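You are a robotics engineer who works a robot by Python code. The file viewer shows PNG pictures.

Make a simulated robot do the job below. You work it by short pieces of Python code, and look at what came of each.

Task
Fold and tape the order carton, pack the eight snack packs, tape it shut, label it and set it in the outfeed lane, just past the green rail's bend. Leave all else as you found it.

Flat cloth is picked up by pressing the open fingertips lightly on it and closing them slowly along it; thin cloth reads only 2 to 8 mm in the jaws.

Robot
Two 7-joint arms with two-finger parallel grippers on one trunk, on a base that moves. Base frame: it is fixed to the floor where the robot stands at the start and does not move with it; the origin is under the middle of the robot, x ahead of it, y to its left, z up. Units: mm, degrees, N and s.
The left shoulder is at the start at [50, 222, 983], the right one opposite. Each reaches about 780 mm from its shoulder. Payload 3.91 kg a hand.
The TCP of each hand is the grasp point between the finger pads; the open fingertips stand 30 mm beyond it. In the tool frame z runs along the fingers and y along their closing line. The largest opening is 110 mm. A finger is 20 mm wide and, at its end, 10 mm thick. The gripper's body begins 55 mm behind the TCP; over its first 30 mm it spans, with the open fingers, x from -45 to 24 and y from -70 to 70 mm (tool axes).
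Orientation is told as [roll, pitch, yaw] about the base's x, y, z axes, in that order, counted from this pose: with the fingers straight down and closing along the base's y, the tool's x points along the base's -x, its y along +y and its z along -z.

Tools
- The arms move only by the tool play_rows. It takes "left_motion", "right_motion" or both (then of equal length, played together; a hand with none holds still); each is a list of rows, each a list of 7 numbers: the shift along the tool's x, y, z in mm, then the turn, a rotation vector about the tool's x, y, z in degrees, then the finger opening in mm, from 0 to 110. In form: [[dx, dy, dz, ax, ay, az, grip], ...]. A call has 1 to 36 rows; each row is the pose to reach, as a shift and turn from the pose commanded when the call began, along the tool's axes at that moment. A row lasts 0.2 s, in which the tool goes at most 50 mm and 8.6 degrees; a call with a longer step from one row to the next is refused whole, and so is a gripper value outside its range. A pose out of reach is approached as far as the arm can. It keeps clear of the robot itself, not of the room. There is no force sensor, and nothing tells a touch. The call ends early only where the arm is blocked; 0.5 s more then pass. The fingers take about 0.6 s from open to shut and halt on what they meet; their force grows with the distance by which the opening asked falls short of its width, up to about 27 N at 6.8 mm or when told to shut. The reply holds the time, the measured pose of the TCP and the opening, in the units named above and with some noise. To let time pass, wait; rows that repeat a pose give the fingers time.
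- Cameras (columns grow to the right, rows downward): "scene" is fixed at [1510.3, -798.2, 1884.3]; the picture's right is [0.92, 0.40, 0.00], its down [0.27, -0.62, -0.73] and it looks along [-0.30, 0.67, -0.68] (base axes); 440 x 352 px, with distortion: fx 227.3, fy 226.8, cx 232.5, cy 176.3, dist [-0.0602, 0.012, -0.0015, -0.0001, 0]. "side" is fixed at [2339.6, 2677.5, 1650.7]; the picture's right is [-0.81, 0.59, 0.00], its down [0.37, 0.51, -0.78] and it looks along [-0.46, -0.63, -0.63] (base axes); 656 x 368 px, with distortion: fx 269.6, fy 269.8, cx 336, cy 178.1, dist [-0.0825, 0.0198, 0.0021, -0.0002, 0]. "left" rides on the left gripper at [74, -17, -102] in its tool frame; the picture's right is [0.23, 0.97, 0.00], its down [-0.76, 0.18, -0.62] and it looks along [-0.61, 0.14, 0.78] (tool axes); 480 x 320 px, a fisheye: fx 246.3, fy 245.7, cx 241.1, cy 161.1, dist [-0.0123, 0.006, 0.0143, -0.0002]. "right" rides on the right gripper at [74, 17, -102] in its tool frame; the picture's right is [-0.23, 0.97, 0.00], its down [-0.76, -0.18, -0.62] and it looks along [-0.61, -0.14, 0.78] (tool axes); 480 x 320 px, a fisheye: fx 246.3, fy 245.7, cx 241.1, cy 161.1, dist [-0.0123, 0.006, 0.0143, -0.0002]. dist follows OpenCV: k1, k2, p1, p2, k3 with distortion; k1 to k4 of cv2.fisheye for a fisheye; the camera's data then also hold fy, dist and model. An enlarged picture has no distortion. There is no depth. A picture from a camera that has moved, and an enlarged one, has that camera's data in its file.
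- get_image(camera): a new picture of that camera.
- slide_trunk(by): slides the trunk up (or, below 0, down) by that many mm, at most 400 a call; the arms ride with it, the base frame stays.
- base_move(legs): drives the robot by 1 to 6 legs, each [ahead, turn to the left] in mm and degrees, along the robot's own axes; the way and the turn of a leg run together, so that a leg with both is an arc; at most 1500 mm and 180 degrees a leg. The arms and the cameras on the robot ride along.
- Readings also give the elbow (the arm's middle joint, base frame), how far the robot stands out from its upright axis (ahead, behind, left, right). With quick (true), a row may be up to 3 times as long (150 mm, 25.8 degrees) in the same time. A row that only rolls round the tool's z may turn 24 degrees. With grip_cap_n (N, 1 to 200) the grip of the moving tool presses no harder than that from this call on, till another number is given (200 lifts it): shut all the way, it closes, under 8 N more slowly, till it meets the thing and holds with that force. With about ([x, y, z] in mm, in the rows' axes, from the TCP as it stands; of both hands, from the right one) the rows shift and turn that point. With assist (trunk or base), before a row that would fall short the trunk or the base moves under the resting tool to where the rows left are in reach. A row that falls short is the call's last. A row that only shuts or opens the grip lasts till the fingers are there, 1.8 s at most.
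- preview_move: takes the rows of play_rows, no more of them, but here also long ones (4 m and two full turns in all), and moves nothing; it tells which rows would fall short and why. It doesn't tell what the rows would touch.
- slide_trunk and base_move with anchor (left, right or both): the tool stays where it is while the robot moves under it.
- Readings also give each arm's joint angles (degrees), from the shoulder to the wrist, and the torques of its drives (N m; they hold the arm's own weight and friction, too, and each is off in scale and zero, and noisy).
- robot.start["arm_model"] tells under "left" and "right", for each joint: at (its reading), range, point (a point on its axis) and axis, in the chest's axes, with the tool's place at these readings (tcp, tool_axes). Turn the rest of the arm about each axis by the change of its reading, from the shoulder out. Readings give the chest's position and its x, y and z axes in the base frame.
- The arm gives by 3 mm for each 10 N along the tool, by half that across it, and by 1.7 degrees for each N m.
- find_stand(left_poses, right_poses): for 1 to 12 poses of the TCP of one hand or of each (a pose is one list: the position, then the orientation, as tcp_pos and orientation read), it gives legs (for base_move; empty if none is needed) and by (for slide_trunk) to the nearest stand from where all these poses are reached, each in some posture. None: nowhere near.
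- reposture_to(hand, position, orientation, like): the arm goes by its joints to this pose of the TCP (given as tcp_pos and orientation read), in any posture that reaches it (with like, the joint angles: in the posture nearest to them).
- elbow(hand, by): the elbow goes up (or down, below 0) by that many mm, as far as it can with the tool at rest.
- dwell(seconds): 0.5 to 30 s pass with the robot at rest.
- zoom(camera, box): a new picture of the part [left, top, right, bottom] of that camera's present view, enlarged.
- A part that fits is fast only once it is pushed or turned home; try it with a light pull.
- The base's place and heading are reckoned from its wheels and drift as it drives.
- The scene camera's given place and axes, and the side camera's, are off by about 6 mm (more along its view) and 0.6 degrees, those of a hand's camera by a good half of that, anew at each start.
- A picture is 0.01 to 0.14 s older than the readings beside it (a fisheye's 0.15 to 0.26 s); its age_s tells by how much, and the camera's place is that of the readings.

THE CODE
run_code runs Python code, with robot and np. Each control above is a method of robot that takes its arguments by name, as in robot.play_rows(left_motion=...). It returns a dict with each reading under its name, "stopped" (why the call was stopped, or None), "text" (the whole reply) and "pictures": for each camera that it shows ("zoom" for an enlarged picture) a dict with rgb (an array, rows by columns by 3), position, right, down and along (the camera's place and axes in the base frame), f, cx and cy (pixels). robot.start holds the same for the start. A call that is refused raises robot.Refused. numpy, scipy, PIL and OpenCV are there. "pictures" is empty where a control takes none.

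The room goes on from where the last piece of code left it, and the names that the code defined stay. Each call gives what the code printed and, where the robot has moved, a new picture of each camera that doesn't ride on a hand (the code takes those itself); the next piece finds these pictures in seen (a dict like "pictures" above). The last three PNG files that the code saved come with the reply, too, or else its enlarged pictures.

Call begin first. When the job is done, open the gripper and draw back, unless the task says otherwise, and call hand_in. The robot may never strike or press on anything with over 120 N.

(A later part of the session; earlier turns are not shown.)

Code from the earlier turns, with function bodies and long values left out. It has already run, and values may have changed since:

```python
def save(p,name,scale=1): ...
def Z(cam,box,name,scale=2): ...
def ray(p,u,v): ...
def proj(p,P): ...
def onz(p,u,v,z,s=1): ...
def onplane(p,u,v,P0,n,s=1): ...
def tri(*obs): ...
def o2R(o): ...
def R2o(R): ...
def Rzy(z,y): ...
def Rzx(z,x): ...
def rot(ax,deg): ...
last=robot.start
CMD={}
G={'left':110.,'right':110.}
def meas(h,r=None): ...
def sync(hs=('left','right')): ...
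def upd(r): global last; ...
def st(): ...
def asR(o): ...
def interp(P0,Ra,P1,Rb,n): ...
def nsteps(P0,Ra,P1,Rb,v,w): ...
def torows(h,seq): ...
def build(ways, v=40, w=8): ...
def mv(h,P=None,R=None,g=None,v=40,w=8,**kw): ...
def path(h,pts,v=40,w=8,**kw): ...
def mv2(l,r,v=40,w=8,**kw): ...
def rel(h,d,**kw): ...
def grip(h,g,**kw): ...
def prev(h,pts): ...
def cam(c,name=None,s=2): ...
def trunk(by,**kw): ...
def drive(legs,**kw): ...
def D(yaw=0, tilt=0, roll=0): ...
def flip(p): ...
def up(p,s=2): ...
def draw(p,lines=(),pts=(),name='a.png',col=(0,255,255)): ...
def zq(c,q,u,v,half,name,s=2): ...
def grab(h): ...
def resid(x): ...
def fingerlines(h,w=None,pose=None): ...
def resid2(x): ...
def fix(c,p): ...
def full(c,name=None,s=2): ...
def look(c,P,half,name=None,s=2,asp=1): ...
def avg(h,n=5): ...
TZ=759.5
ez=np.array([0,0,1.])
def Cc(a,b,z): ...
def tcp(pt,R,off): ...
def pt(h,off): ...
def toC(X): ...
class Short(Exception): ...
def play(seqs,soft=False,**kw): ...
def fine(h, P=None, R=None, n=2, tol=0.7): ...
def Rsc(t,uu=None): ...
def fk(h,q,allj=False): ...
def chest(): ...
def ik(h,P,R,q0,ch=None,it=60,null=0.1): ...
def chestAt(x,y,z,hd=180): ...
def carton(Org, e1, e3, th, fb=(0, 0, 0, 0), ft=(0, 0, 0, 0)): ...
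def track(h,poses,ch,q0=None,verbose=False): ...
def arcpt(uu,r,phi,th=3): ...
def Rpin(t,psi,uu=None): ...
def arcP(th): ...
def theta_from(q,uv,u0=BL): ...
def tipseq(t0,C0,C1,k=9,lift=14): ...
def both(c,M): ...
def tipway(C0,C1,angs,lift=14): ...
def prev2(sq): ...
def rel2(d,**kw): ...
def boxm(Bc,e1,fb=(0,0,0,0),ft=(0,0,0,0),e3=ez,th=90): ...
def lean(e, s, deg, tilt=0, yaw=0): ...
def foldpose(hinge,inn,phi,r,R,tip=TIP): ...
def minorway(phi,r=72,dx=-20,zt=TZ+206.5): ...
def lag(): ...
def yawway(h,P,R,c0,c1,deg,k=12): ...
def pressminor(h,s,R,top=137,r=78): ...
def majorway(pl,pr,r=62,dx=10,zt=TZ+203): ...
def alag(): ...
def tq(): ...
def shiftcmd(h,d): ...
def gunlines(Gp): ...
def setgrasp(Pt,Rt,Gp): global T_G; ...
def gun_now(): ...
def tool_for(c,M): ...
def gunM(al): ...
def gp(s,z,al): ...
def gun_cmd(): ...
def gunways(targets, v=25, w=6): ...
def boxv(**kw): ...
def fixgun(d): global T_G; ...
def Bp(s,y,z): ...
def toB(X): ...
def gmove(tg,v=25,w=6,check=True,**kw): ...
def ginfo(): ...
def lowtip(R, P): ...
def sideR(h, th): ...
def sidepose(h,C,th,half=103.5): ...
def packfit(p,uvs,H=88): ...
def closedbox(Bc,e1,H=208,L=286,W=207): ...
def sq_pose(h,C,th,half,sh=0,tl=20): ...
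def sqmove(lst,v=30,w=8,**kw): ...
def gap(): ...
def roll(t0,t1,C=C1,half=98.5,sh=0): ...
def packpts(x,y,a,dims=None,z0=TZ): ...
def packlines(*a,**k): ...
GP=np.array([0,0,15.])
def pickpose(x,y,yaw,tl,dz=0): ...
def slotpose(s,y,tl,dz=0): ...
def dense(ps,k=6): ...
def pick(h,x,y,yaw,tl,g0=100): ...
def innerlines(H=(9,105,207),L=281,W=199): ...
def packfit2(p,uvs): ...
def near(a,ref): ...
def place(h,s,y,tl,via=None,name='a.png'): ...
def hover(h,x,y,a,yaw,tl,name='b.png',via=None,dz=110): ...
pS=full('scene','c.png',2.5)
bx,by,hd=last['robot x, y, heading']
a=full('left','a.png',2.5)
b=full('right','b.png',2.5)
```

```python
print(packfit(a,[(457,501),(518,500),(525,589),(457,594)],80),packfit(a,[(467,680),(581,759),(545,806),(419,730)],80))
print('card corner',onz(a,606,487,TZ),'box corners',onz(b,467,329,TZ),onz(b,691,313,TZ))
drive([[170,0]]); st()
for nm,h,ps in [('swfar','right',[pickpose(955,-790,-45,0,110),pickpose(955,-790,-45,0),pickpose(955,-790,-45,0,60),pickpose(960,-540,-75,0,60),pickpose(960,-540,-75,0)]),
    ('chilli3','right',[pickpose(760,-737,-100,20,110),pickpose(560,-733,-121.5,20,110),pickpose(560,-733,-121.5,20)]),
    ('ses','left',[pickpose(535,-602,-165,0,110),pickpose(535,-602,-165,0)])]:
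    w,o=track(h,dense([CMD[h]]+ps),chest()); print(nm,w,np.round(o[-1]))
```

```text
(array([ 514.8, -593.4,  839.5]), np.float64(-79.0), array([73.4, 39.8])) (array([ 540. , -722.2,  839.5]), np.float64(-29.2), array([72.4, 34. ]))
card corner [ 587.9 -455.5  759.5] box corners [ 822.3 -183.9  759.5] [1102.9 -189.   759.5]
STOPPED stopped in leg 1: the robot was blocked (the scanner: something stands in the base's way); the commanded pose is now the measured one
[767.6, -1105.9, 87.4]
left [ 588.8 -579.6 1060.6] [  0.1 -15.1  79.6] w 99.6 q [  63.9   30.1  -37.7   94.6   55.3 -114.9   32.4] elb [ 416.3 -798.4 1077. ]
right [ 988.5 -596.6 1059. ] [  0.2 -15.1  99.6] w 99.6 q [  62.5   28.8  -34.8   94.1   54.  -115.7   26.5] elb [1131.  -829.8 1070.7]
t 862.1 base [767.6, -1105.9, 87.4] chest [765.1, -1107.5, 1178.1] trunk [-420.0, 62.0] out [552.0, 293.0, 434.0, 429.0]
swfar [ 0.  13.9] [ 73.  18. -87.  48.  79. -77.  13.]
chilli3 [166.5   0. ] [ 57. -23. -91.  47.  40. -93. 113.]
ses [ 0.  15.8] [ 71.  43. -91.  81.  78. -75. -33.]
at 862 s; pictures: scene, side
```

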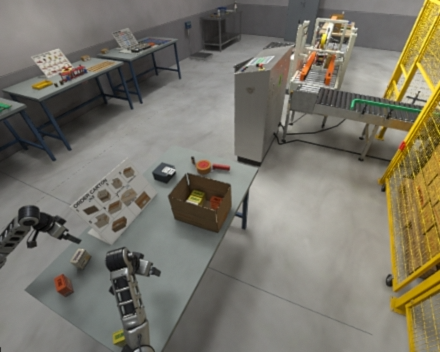

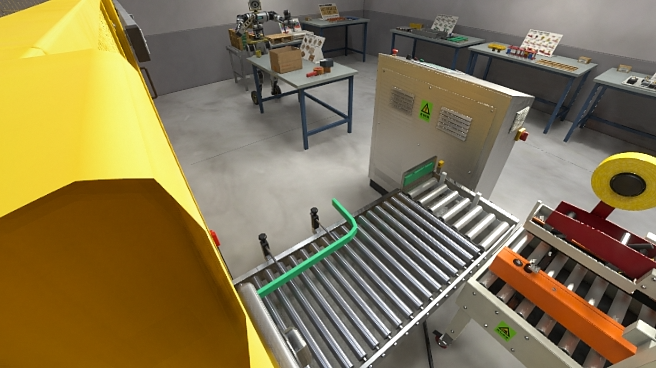

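```python
for nm,h,ps in [('ses','left',[pickpose(515,-593,-169,20,110),pickpose(515,-593,-169,20),pickpose(515,-593,-169,20,60),pickpose(700,-600,-140,20,60),pickpose(875,-565,-125,20,60),pickpose(875,-565,-125,20)]),
   ('chilli3','left',[pickpose(540,-722,-119,0,110),pickpose(540,-722,-119,0)])]:
    w,o=track(h,dense([CMD[h]]+ps),chest()); print(nm,w,np.round(o[-1]))
mv('right',[1040,-700,1040],D(-80,15))
w2=hover('right',940,-785,45,-45,0,name='a.png')
w1=hover('left',515,-593,-79,-169,20); st()
```

```text
ses [ 0.  15.8] [ 66.  -4. -84.  54.  57. -64.  28.]
chilli3 [ 0.  15.8] [ 66.  58. -92. 112.  69. -75.  31.]
left [ 510.  -595.6  942.6] [ -0.3 -20.3  11.2] w 99.6 q [ 50.8  48.7 -41.1  86.1  79.6 -91.7 -50.9] elb [ 337.1 -868.1 1061.7]
right [ 941.  -786.1  944.3] [ -0.1   0.1 134.9] w 99.6 q [  60.6   47.6  -67.6  128.6   74.5 -101.9   28. ] elb [1207.2 -885.6 1081.7]
t 868.5 base [767.6, -1105.9, 87.4] chest [763.9, -1109.1, 1179.0] trunk [-420.0, 62.0] out [565.0, 293.0, 509.0, 497.0]
at 869 s; pictures: scene, side, a.png, b.png
```

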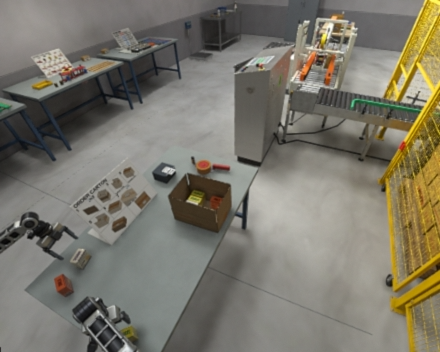

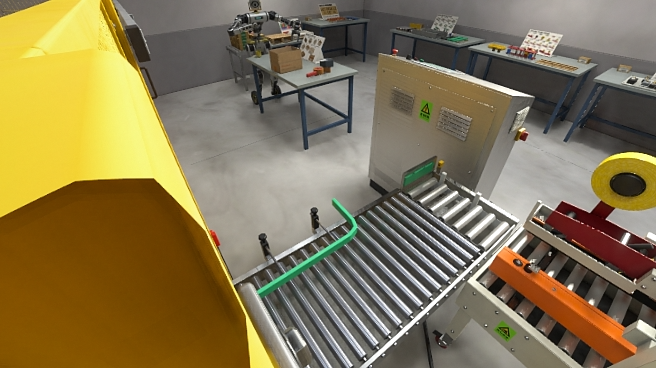

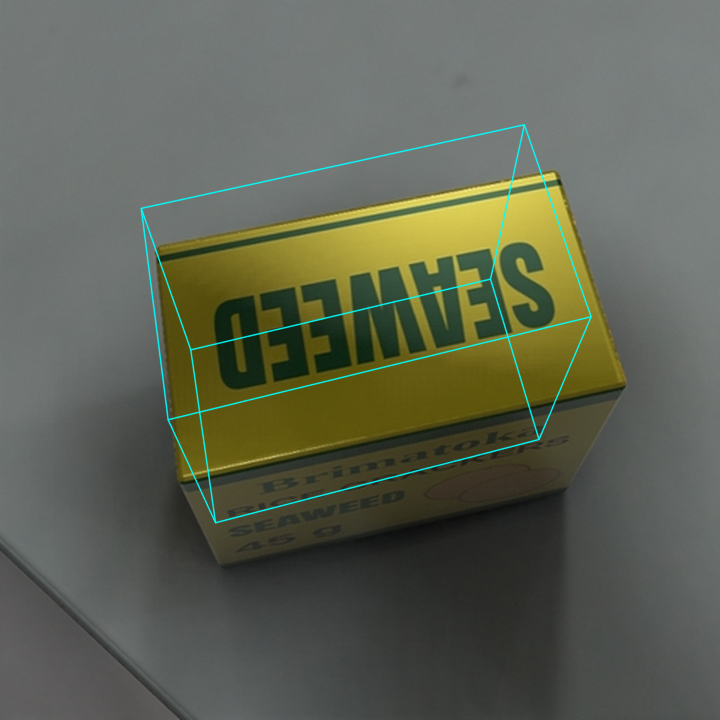

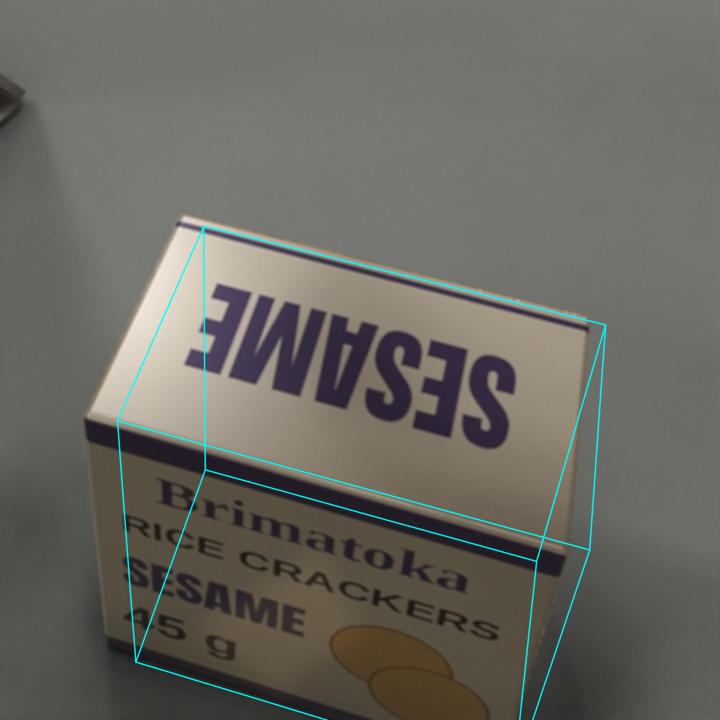

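```python
x,y,a=packfit2(w2,[(157,244),(558,171),(627,385),(178,480)])
offR=pick('right',x,y,near(a-90,-45),0); rel('right',[0,0,30],v=15); mv('right',[1100,-760,1000],D(-70,0))
x,y,a=packfit2(w1,[(183,214),(590,316),(566,549),(85,416)])
yw=near(a-90,-169); off=pick('left',x,y,yw,20); rel('left',[0,0,30],v=15)
path('left',[pickpose(x+15,y,yw,20,70),pickpose(700,-600,-140,20,70),pickpose(875,-565,-125,20,60)],v=35)
def setdown(h,x,y,yaw,tl,off,g=100):
    P0,R=pickpose(x,y,yaw,tl,0); mv(h,P0+[0,0,12],R,v=20)
    for dz in (2,-2,-4):
        mv(h,P0+[0,0,dz+off[2]],v=4); upd(robot.dwell(seconds=.5)); d=meas(h)[0]-P0; print(dz,d)
        if d[2]-dz-off[2]>1.2 and dz<0: break
    grip(h,g); upd(robot.dwell(seconds=.5)); rel(h,[0,0,60],v=15); rel(h,[0,0,50],v=30)
setdown('left',875,-565,-125,20,off)
w1=hover('left',540,-722,-29,-119,0); st()
```

```text
pack [ 948.4 -791.1  839.5] 42.8 [71.2 37.4]
at [0.4 0.5 3.5]
right width 74.5
width 74.5 off [-0.1  0.1  2.4]
pack [ 513.3 -589.8  839.5] -79.4 [71.3 37.3]
at [-1.  -1.1  1.1]
left width 74.7
width 74.7 off [-1.3 -1.3  0.8]
2 [ 1.  -0.4  3.5]
-2 [ 0.4 -2.  -0.2]
-4 [ 0.5 -1.9 -0.3]
left width 99.6
left [ 540.2 -721.6  945.9] [-0.1  0.  60.7] w 99.6 q [  52.4   56.8  -54.   120.    74.5 -102.3   28.5] elb [ 313.3 -891.1 1080.2]
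right [1100.9 -760.9 1000.8] [  0.1   0.2 110. ] w 0.1 q [  62.9   73.3  -56.3  119.8   87.3 -100.4   21.4] elb [1273.5 -986.7 1140.7]
t 895.8 base [767.6, -1105.9, 87.4] chest [764.6, -1107.9, 1178.2] trunk [-420.0, 62.0] out [422.0, 293.0, 533.0, 571.0]
at 896 s; pictures: scene, side, b.png
```

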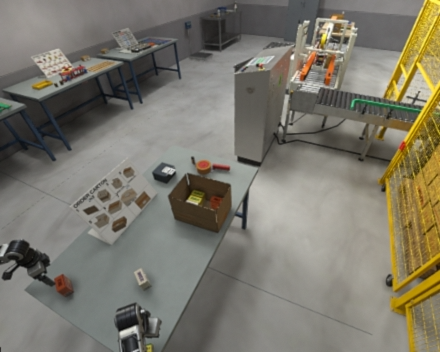

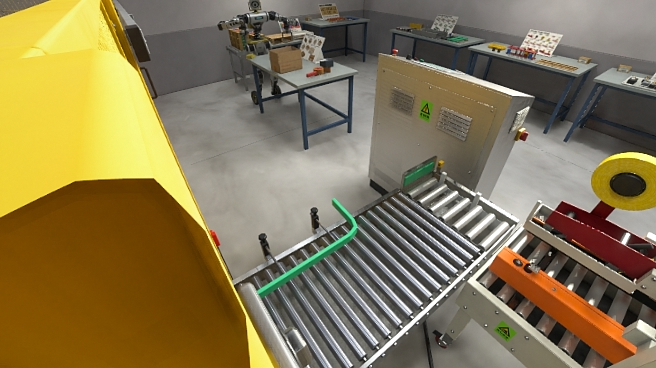

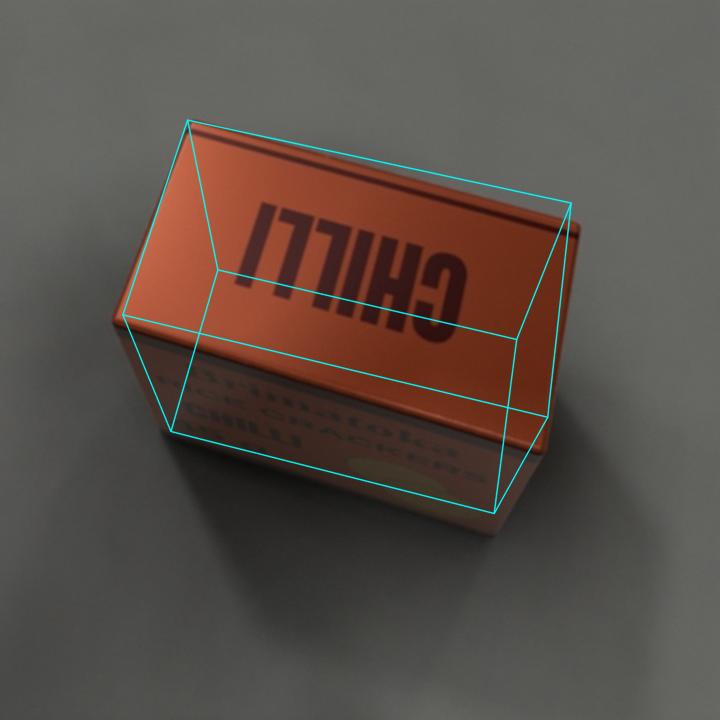

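```python
print(G, last['right_width'])
full('right','a.png',2); look('scene',[1000,-760,780],45,'c.png',2,asp=1.25); look('side',[1050,-780,600],45,'b.png',1.5,asp=1.7)
```

```text
{'left': 100, 'right': 0} 0.1
at 896 s; pictures: a.png, c.png, b.png
```

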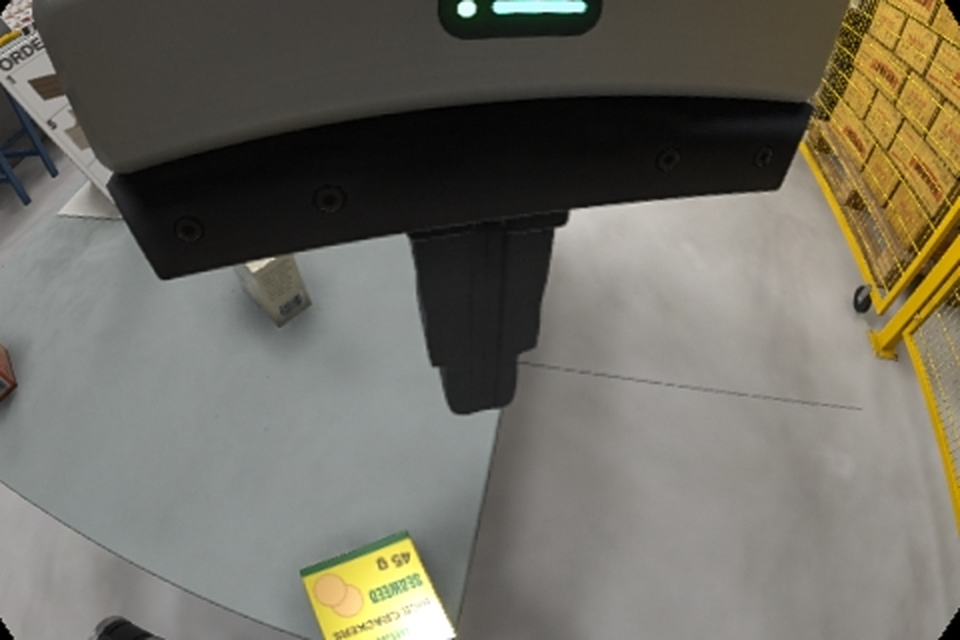

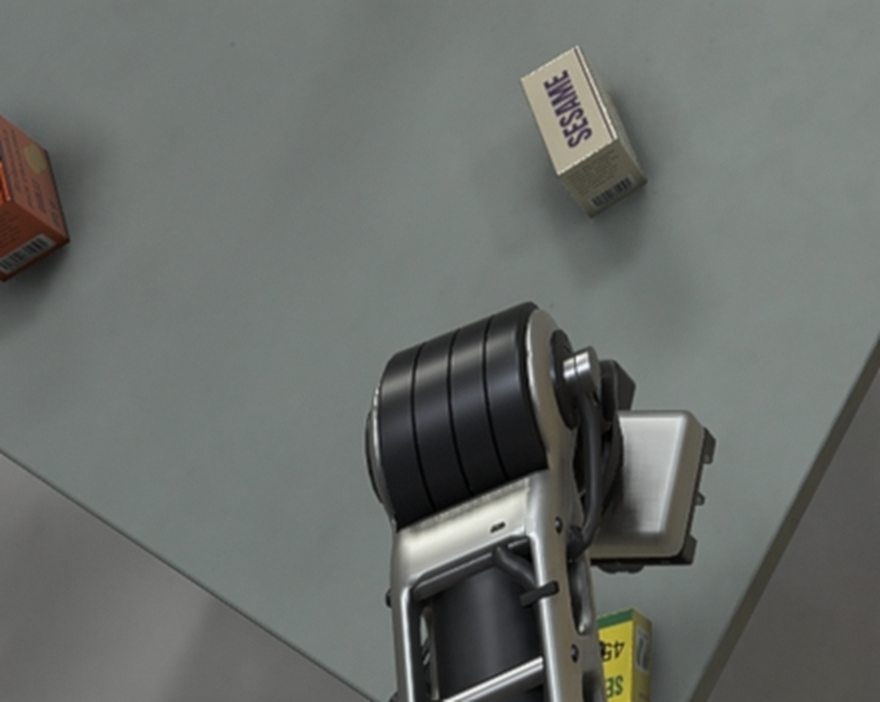

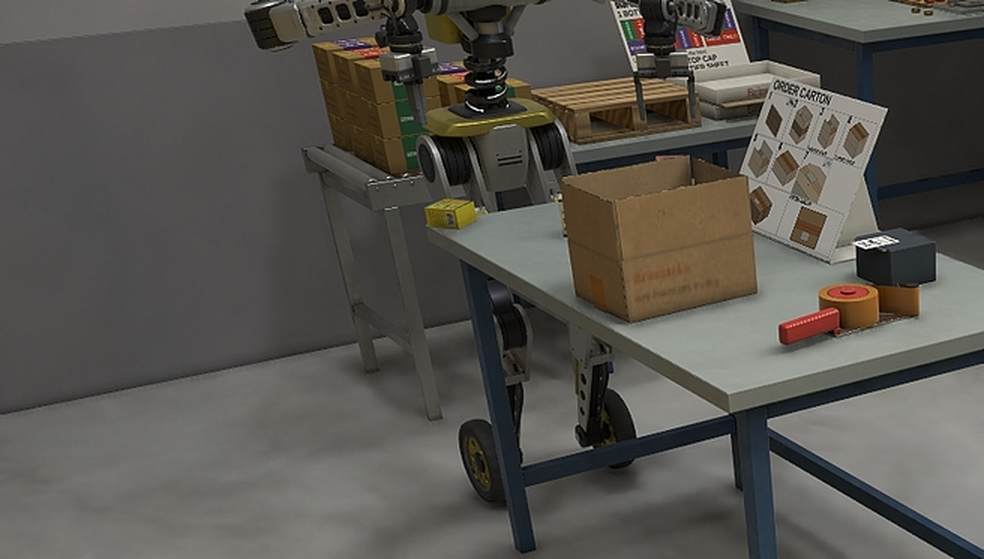

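```python
mv('right',[1060,-800,930],D(-80,0),105); upd(robot.dwell(seconds=.5)); st()
w2=full('right','a.png',2.5)
w3=look('right',[1055,-825,TZ+20],75,'b.png',2)
```

```text
left [ 540.2 -721.5  945.8] [-0.1  0.  60.7] w 99.6 q [  52.4   56.8  -54.   120.    74.5 -102.2   28.5] elb [ 312.  -890.4 1077.4]
right [1060.4 -800.3  931. ] [ -0.2  -0.1 100.1] w 105.4 q [ 52.6  73.5 -61.9 130.4  77.1 -90.4  41.6] elb [1275.2 -996.6 1123.3]
t 897.3 base [767.6, -1105.9, 87.4] chest [764.5, -1107.9, 1178.2] trunk [-420.0, 62.0] out [422.0, 293.0, 533.0, 569.0]
at 897 s; pictures: scene, side, a.png, b.png
```

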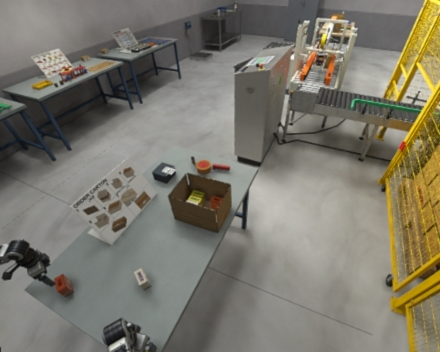

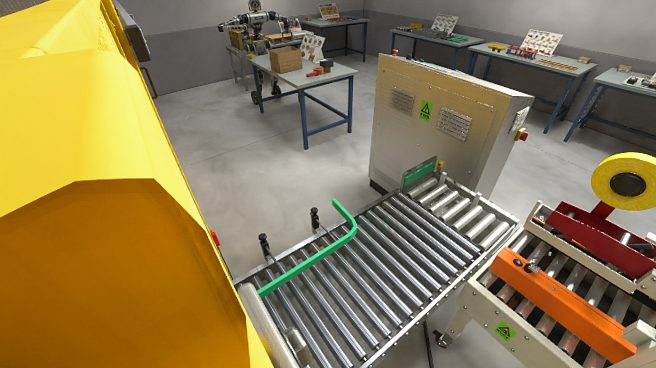

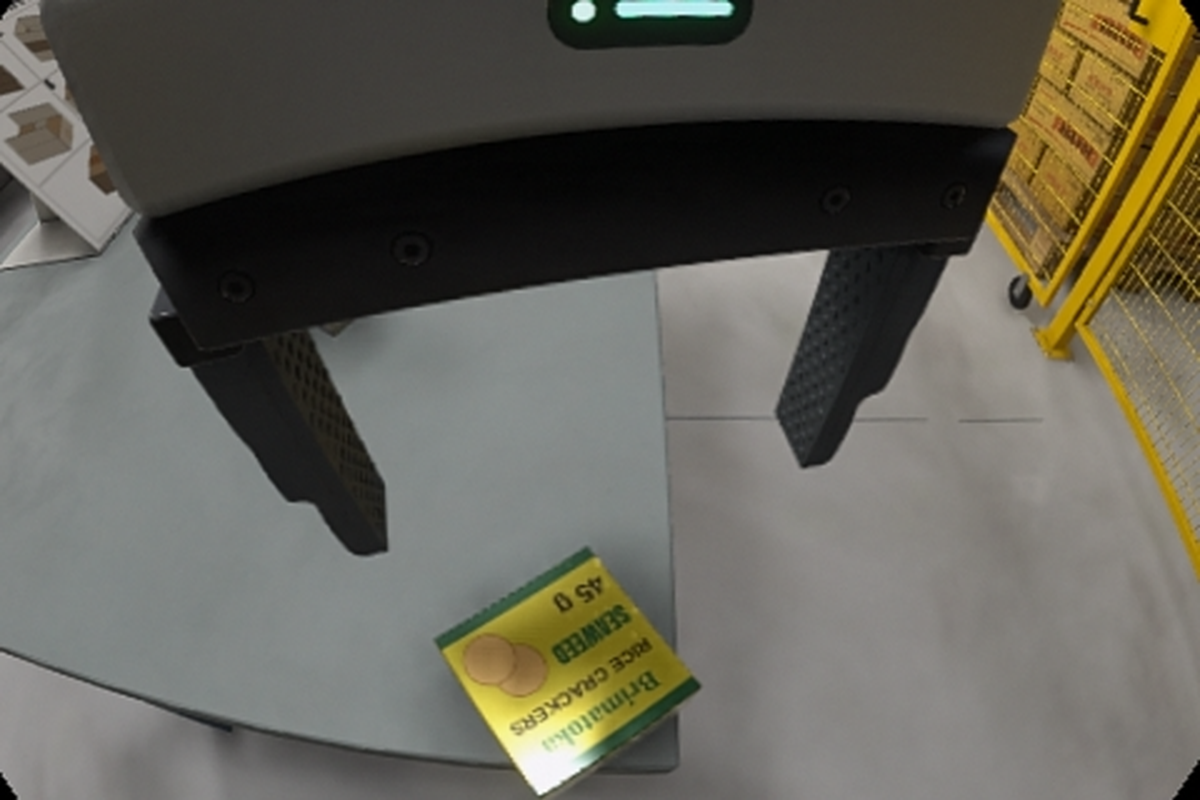

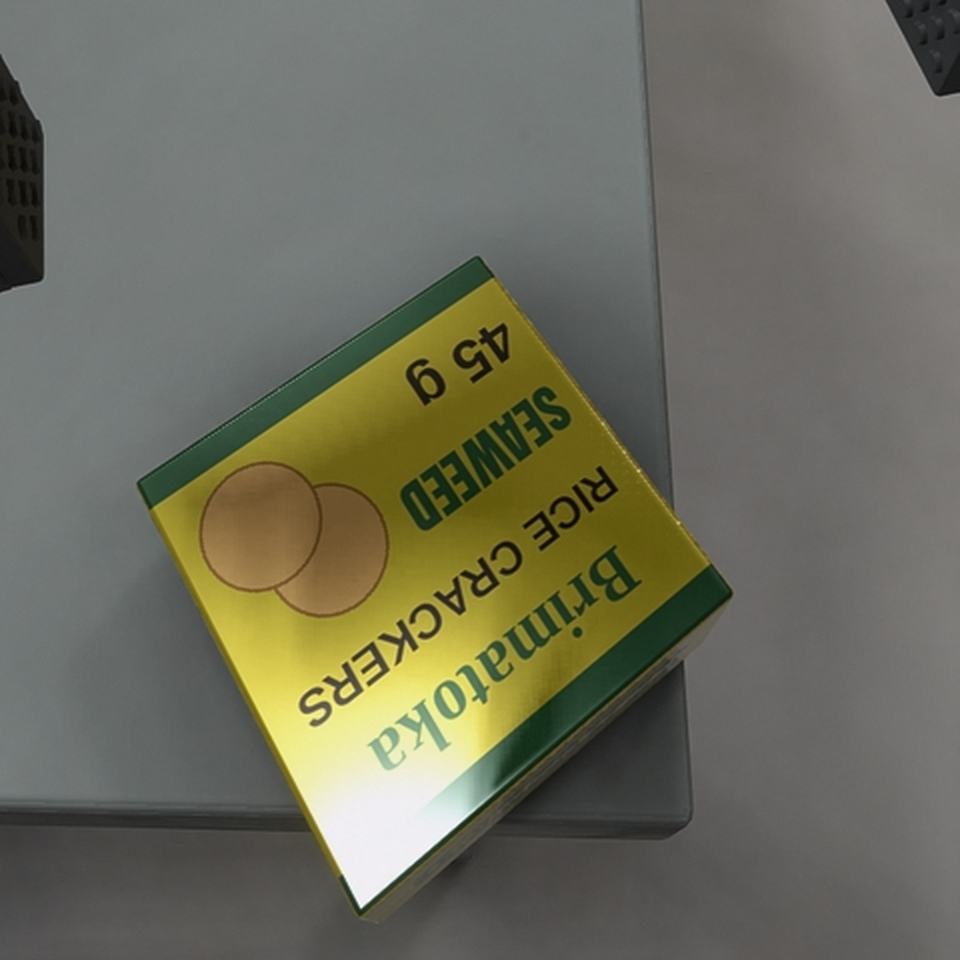

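```python
for T in (36,40):
    c=np.array([onz(w3,*uv,TZ+T) for uv in[(136,483),(480,255),(733,594),(360,914)]])
    print(T,np.round(c[:,:2],1).tolist(),[round(np.linalg.norm(c[i]-c[(i+1)%4]),1) for i in range(4)])
print('table corner',onz(w3,690,815,TZ),'low edge',onz(w3,381,921,TZ))
c=np.array([onz(w3,*uv,TZ+37) for uv in[(136,483),(480,255),(733,594),(360,914)]])
pc=c.mean(0); dn=(c[0]+c[1]-c[2]-c[3]); dn/=np.linalg.norm(dn); yw=np.degrees(np.arctan2(-dn[1],-dn[0])); print(pc,dn,yw)
def flatpose(tl,dz=0,yaw=None,P=None):
    R=D(yw if yaw is None else yaw,tl); X=(np.array([pc[0],pc[1],TZ+23])-dn*8) if P is None else np.array(P,float); return (X+[0,0,dz]-R@GP,R)
ps=[flatpose(45,80),flatpose(45),flatpose(45,70),flatpose(45,0,-30,[930,-700,TZ+130]),flatpose(0,0,-10,[930,-700,TZ+130]),flatpose(-45,0,-10,[930,-700,TZ+130]),flatpose(-45,0,-10,[930,-700,TZ+48])]
w,o=track('right',dense([CMD['right']]+ps,5),chest(),verbose=False); print(w); print(np.round(o[::5]))
```

```text
36 [[994.8, -810.5], [1057.5, -770.6], [1097.3, -833.7], [1035.3, -873.1]] [np.float64(74.3), np.float64(74.6), np.float64(73.4), np.float64(74.6)]
40 [[995.8, -811.6], [1057.4, -772.5], [1096.5, -834.5], [1035.6, -873.2]] [np.float64(73.0), np.float64(73.3), np.float64(72.2), np.float64(73.3)]
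table corner [1090.2 -861.5  759.5] low edge [1035.8 -873.4  759.5]
[1046.2 -822.2  796.5] [-0.5  0.8  0. ] -57.45499311626426
[0.  2.5]
[[  56.   74.  -66.  130.   78.  -89.   42.]
 [  43.   99.  -97.  137.   -9.  -14.   70.]
 [  25.   86.  -88.  124.  -42.  -18.   99.]
 [  20.   98.  -77.  136.  -24.  -16.   86.]
 [  31.   61.  -50.  118.   76.  -45.  -21.]
 [  72.   41.  -84.  107.   76.  -88.  -17.]
 [  94.    5. -124.   83.   93. -102.   -7.]
 [  79.    4. -121.   72.   81. -101.   -9.]]
at 897 s; pictures: none, as the robot has not moved
```

```python
PK=[74,39,74.5]
for nm,ps in (('A',[flatpose(30,80),flatpose(30),flatpose(30,70),flatpose(30,0,-30,[970,-700,TZ+130]),flatpose(-10,0,-10,[970,-700,TZ+130]),flatpose(-60,0,-10,[970,-700,TZ+130]),flatpose(-60,0,-10,[970,-700,TZ+45])]),
   ('B',[flatpose(30,80),flatpose(30),flatpose(30,70),flatpose(10,0,-90,[940,-700,TZ+130]),flatpose(-10,0,-170,[940,-700,TZ+130]),flatpose(-60,0,-175,[940,-700,TZ+130]),flatpose(-60,0,-175,[940,-700,TZ+45])])):
    w,o=track('right',dense([CMD['right']]+ps,5),chest(),verbose=False); print(nm,w); print(np.round(o[::5]))
print(prev('right',[flatpose(30,80)+(105,),flatpose(30)+(105,)])['text'])
```

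```text
A [0.  3.3]
[[  56.   74.  -66.  130.   78.  -89.   42.]
 [  36.   96.  -78.  140.   42.  -33.   30.]
 [  25.   85.  -78.  128.   23.  -29.   40.]
 [  26.   95.  -70.  139.   38.  -32.   33.]
 [  44.   63.  -58.  116.   77.  -60.  -17.]
 [  81.   41.  -95.  105.   78.  -91.  -17.]
 [  92.    1. -132.   78.   92. -109.   -9.]
 [  75.    0. -128.   63.   79. -109.  -13.]]
B [0.  3.3]
[[ 56.  74. -66. 130.  78. -89.  42.]
 [ 36.  96. -78. 140.  42. -33.  30.]
 [ 25.  85. -78. 128.  23. -29.  40.]
 [ 26.  95. -70. 139.  38. -32.  33.]
 [ 63.  45. -76. 115.  62. -89.  65.]
 [ 71.  47. -83. 106.  83. -80. 135.]
 [ 40.  54. -55.  89. 124. -68.  94.]
 [ 27.  41. -40.  76. 110. -75.  85.]]
every row is in reach
every row is in reach
at 897 s; pictures: scene, side
```

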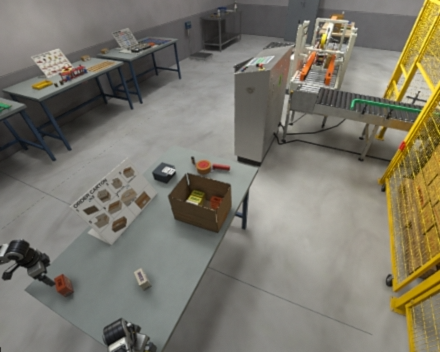

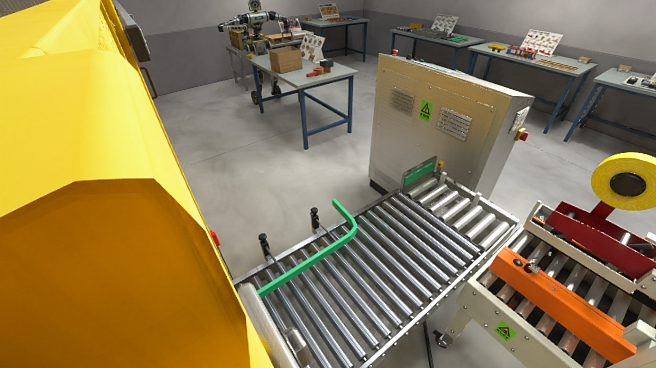

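```python
mv('right',*flatpose(30,60),108,v=25,w=5); upd(robot.dwell(seconds=.5)); print(lag()['right'])
q=look('right',[pc[0],pc[1],TZ+30],95,None,1.8)
P,R=flatpose(30); draw(q,fingerlines('right',108,(P,R))+[np.vstack([c,c[:1]])],name='a.png')
e=np.clip(CMD['right'][0]-meas('right')[0],-3,3)
mv('right',P+e+[0,0,25],v=12); mv('right',P+e,v=6); upd(robot.dwell(seconds=.5)); print(meas('right')[0]-P)
q=full('right'); draw(q,fingerlines('right')+[np.vstack([c,c[:1]])],name='b.png')
```

```text
[-1.8 -0.8  1.3]
note: right off by [-1.2 -2.4  3.1]
[ 1.3 -0.7 -0.8]
at 903 s; pictures: scene, side, a.png, b.png
```

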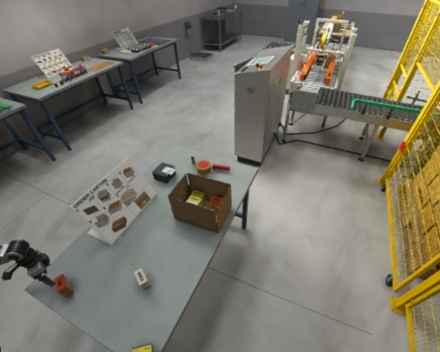

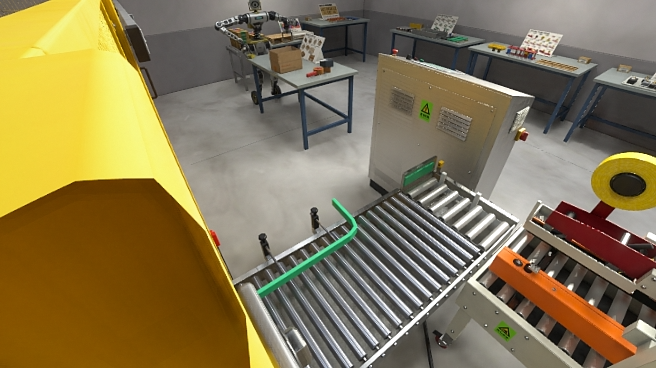

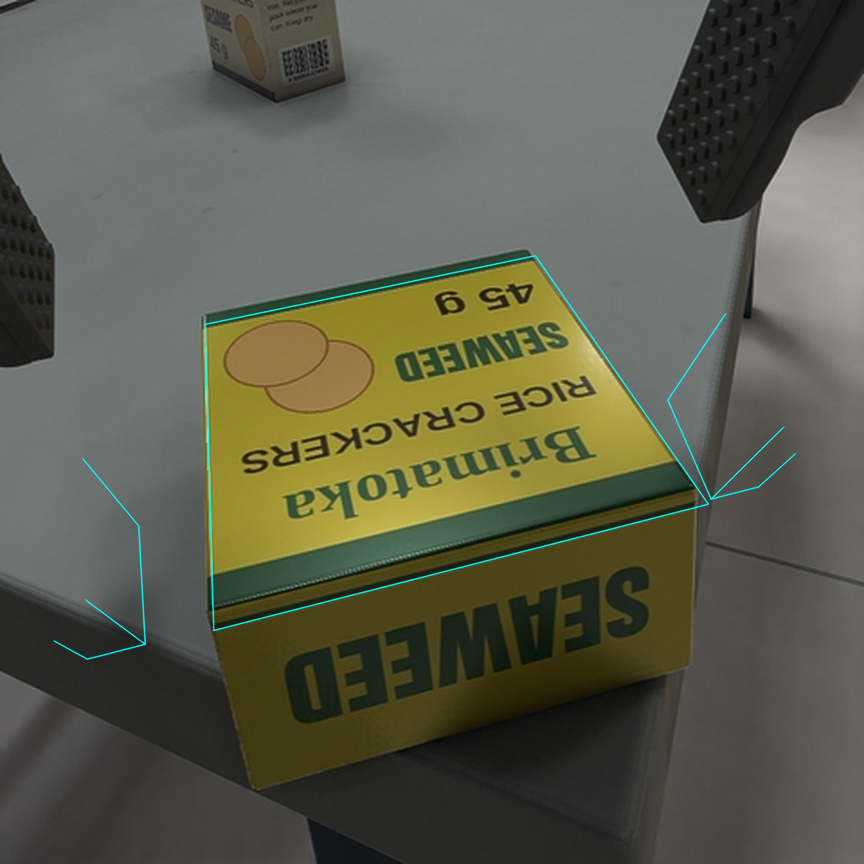

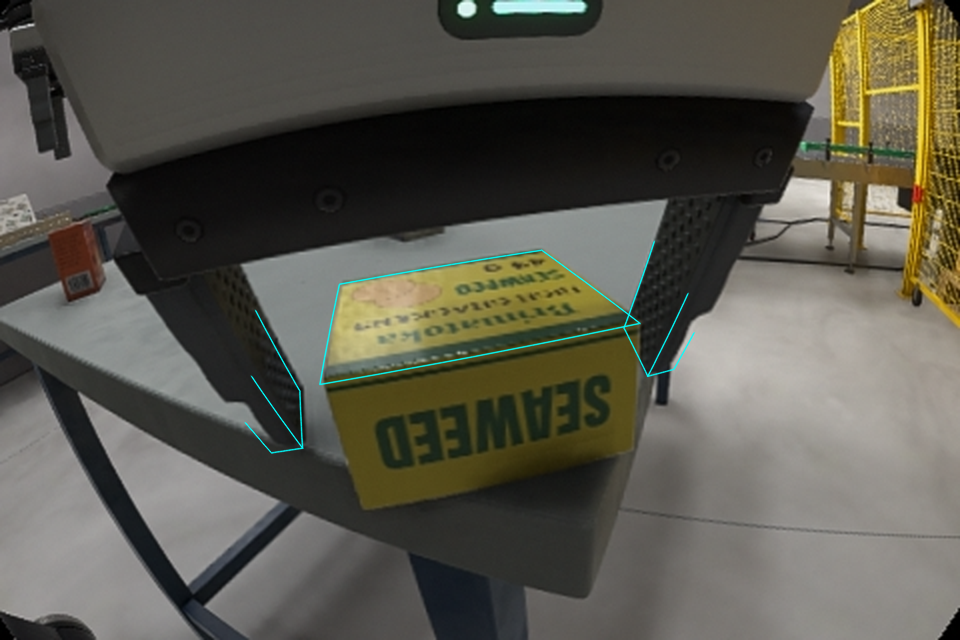

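```python
grip('right',0,grip_cap_n=22); upd(robot.dwell(seconds=1)); print(last['right_width'])
rel('right',[0,0,15],v=6); upd(robot.dwell(seconds=1)); print(last['right_width'])
full('right','a.png')
mv('right',*flatpose(30,0,yw,[960,-720,TZ+45]),v=15); upd(robot.dwell(seconds=2)); print(last['right_width'])
full('right','b.png')
```

```text
right width 74.4
74.4
74.4
74.4
at 912 s; pictures: scene, side, a.png, b.png
```

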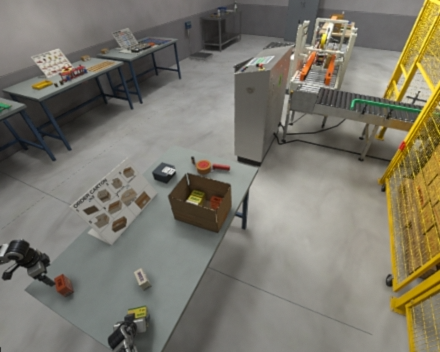

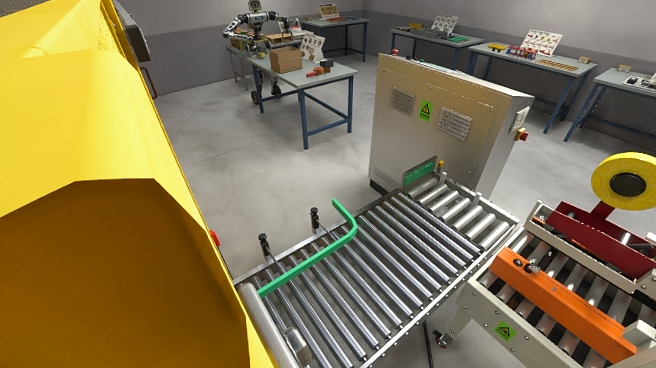

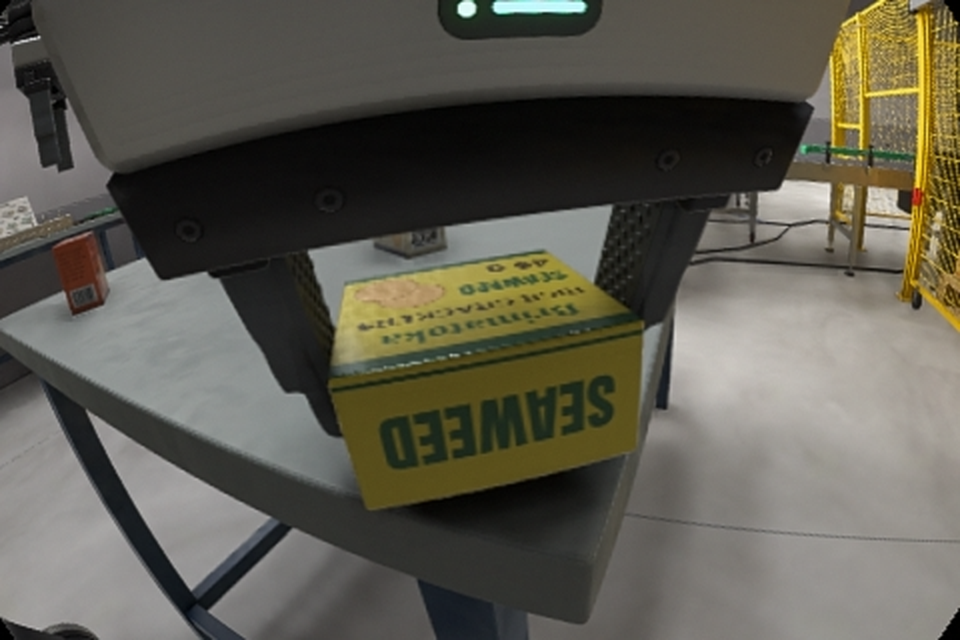

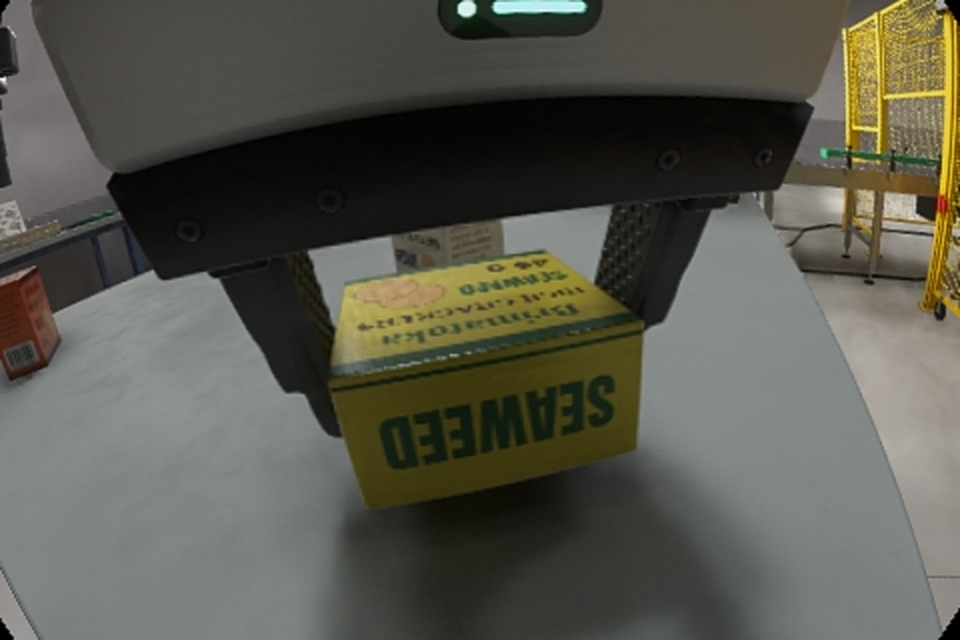

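```python
ps=[flatpose(20,0,-80,[965,-700,TZ+100]),flatpose(-10,0,-165,[980,-680,TZ+110]),flatpose(-60,0,-172,[1010,-645,TZ+100]),flatpose(-60,0,-172,[1010,-645,TZ+58])]
w,o=track('right',dense([CMD['right']]+ps,5),chest()); print(w)
assert w[0]<1
path('right',ps,v=20,w=5); upd(robot.dwell(seconds=.5)); print(last['right_width'],lag()['right'])
for z in (50,46,43,40):
    mv('right',*flatpose(-60,0,-172,[1010,-645,TZ+z]),v=4); upd(robot.dwell(seconds=.5)); d=lag()['right']; print(z,d,alag()['right'])
    if d[2]>1.6: break
full('right','a.png'); look('scene',[1000,-645,800],35,'c.png',2,asp=1.25)
```

```text
[ 0.  22.5]
74.4 [ 0.8 -1.2  0.8]
50 [ 0.  -2.1  1.3] [-0.1 -0.  -0. ]
46 [ 0.3 -0.9  1. ] [-0.  -0.  -0.1]
43 [-1.  -1.3  2.6] [-0.1  0.1 -0.2]
at 924 s; pictures: scene, side, a.png, c.png
```

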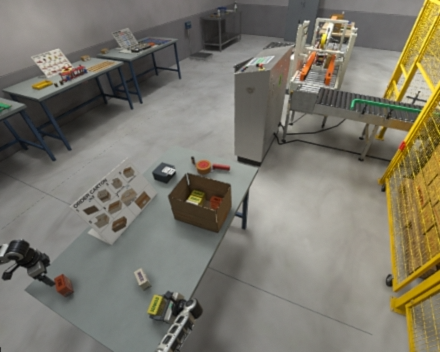

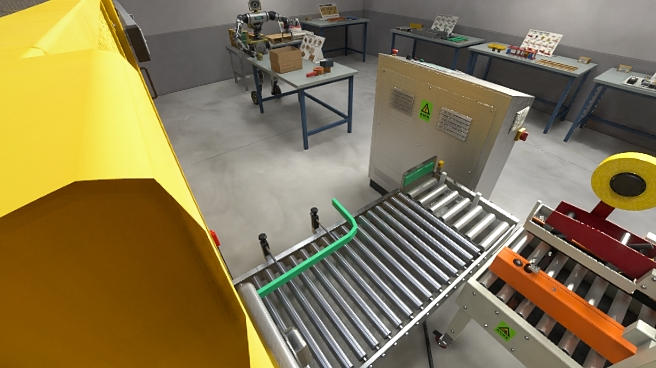

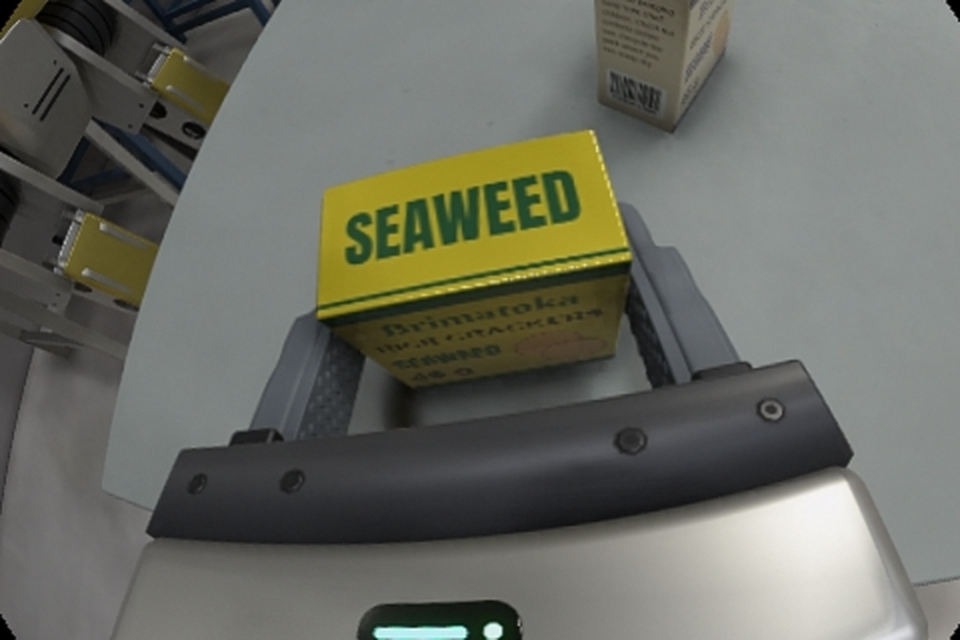

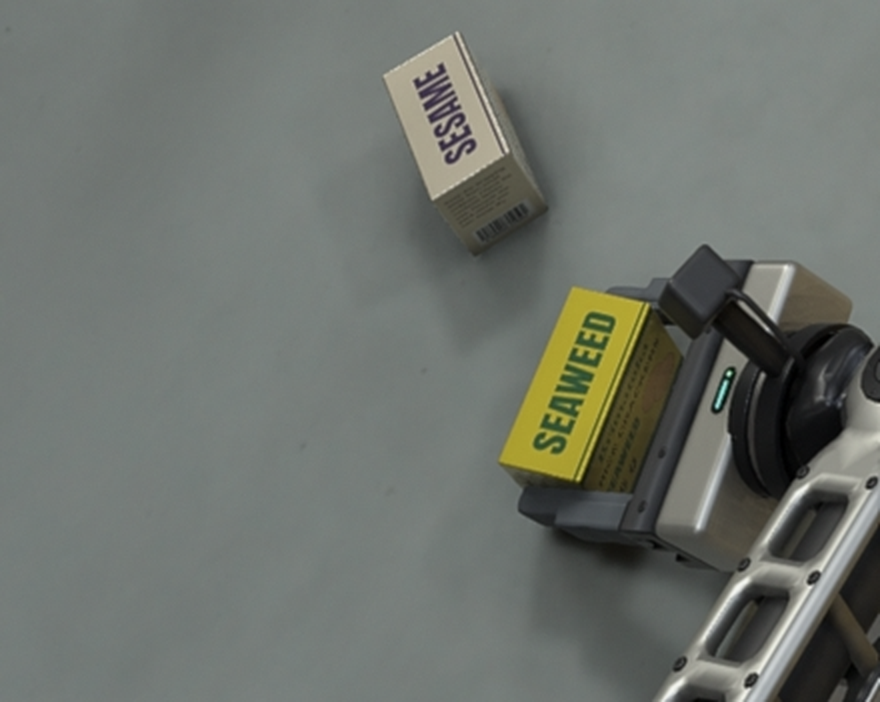

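```python
grip('right',105); upd(robot.dwell(seconds=.5))
P,R=CMD['right']; mv('right',P-R[:,2]*65,v=12); mv('right',P-R[:,2]*65+[0,-40,130],v=30)
path('right',[([1080,-720,1020],D(-160,-10)),([1060,-700,1040],D(-90,15))])
GZ=53
def packfit2(p,uvs):
    m,a,d=packfit(p,uvs,75.5); print('pack',m,a,d); return m[0],m[1],a
def pick(h,x,y,yaw,tl,g0=102):
    mv(h,*pickpose(x,y,yaw,tl,75),g0)
    P,R=pickpose(x,y,yaw,tl); mv(h,P+[0,0,42],v=20); e=np.clip(CMD[h][0]-meas(h)[0],-3,3); mv(h,P+e,v=12)
    print('at',meas(h)[0]-P)
    grip(h,0,grip_cap_n=22); upd(robot.dwell(seconds=1)); print('width',last[h+'_width'],'off',meas(h)[0]-P)
    return meas(h)[0]-P
x,y,a=packfit2(w1,[(191,121),(581,224),(545,452),(113,320)])
yw=near(a-90,-119)
ps=[pickpose(x,y,yw,20,75),pickpose(x,y,yw,20),pickpose(x,y,yw,20,30),pickpose(775,-490,-115,20,30),pickpose(775,-490,-115,20)]
w,o=track('left',dense([CMD['left']]+ps),chest()); print(w,np.round(o[-1])); assert w[0]<1
off=pick('left',x,y,yw,20); rel('left',[0,0,25],v=10)
mv('left',*pickpose(775,-490,-115,20,25),v=22); print(last['left_width'])
setdown('left',775,-490,-115,20,off)
look('scene',[880,-560,800],60,'c.png',2,asp=1.25); st()
```

```text
right width 105.7
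pack [ 539.5 -723.6  835. ] -31.9 [72.9 37.9]
[ 0.  14.3] [ 66.   2. -77.  42.  58. -61.  20.]
at [ 0.5 -0.5 -1.2]
left width 74.6
width 74.6 off [ 0.4 -0.7 -1.2]
74.6
2 [-0.3  0.2  1.1]
-2 [ 1.8 -0.9  0.2]
left width 100.6
left [ 773.2 -495.4  932.4] [  0.1 -19.8  64.9] w 100.6 q [ 68.6   4.1 -60.1  55.3  49.2 -80.2  20.4] elb [ 552.6 -767.  1076. ]
right [1059.7 -701.6 1042.8] [ -0.2 -14.8  90. ] w 105.7 q [ 68.8  64.1 -54.9 119.5  78.1 -98.4  47.2] elb [1255.8 -939.5 1138.6]
t 948.8 base [767.6, -1105.9, 87.4] chest [763.9, -1108.1, 1177.8] trunk [-420.0, 62.0] out [653.0, 293.0, 300.0, 553.0]
at 949 s; pictures: scene, side, c.png
```

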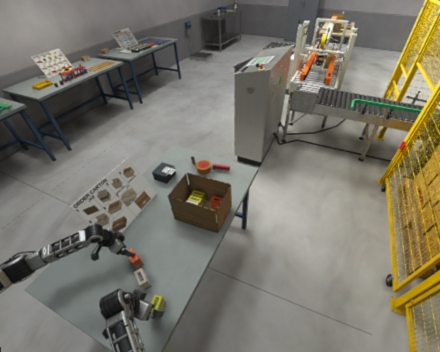

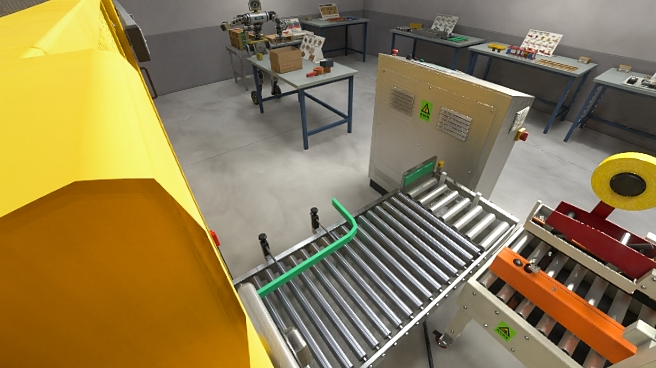

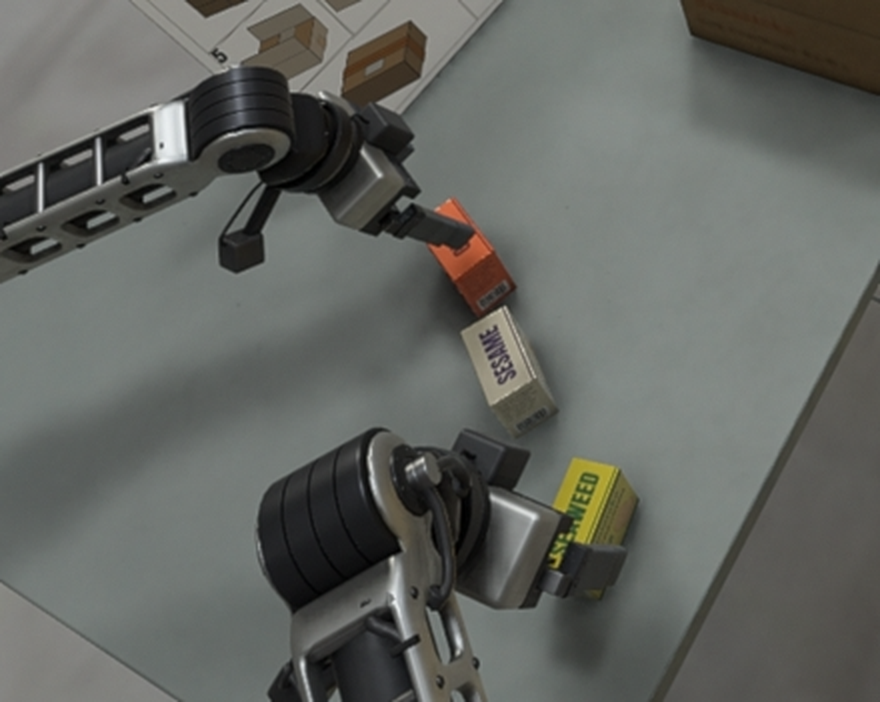

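```python
def bpose(ahead,left,z,yaw,tilt):
    bx,by,hd=last['robot x, y, heading']; f=np.array([np.cos(np.radians(hd)),np.sin(np.radians(hd)),0]); l=np.cross(ez,f)
    return (np.array([bx,by,z])+f*ahead+l*left,D(hd-180+yaw,tilt))
def tuck(z=1045):
    mv2(bpose(520,200,z,-10,45)+(100,),bpose(520,-200,z,10,45)+(100,))
    for h in('left','right'): upd(robot.elbow(hand=h,by=-250))
    sync(); st()
mv('left',[740,-580,1010]); tuck()
drive([[-165,0]]); drive([[0,-88]]); drive([[540,0]]); st()
```

```text
left [ 592.9 -577.3 1046.9] [ -0.1 -44.9  77.3] w 100.6 q [  34.7   13.5   -9.6  117.    18.9 -102.7    9.5] elb [ 487.4 -864.6  950.8]
right [ 991. -596. 1044.] [  0.2 -44.8  97.4] w 100.5 q [  33.7   11.    -6.2  116.9   17.2 -103.3    5.5] elb [1051.8 -891.9  946.8]
t 954.6 base [767.5, -1105.9, 87.4] chest [763.4, -1108.1, 1179.1] trunk [-420.0, 62.0] out [560.0, 293.0, 345.0, 330.0]
[756.2, -1271.6, 87.0]
[755.8, -1272.3, -1.2]
[1289.5, -1278.3, -1.2]
left [ 1811.9 -1092.2  1046.5] [ -0.2 -44.8 -11.1] w 100.6 q [  34.6   13.5   -9.6  117.    18.9 -102.7    9.5] elb [1521.5 -997.1  947.8]
right [ 1806.2 -1490.   1045.5] [  0.  -44.7   8.9] w 100.5 q [  33.8   11.2   -6.5  116.9   17.1 -103.3    5.7] elb [ 1508.  -1559.5   946.7]
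t 963.8 base [1289.5, -1278.3, -1.2] chest [1287.0, -1278.1, 1177.5] trunk [-420.0, 62.0] out [560.0, 293.0, 345.0, 332.0]
at 964 s; pictures: scene, side
```

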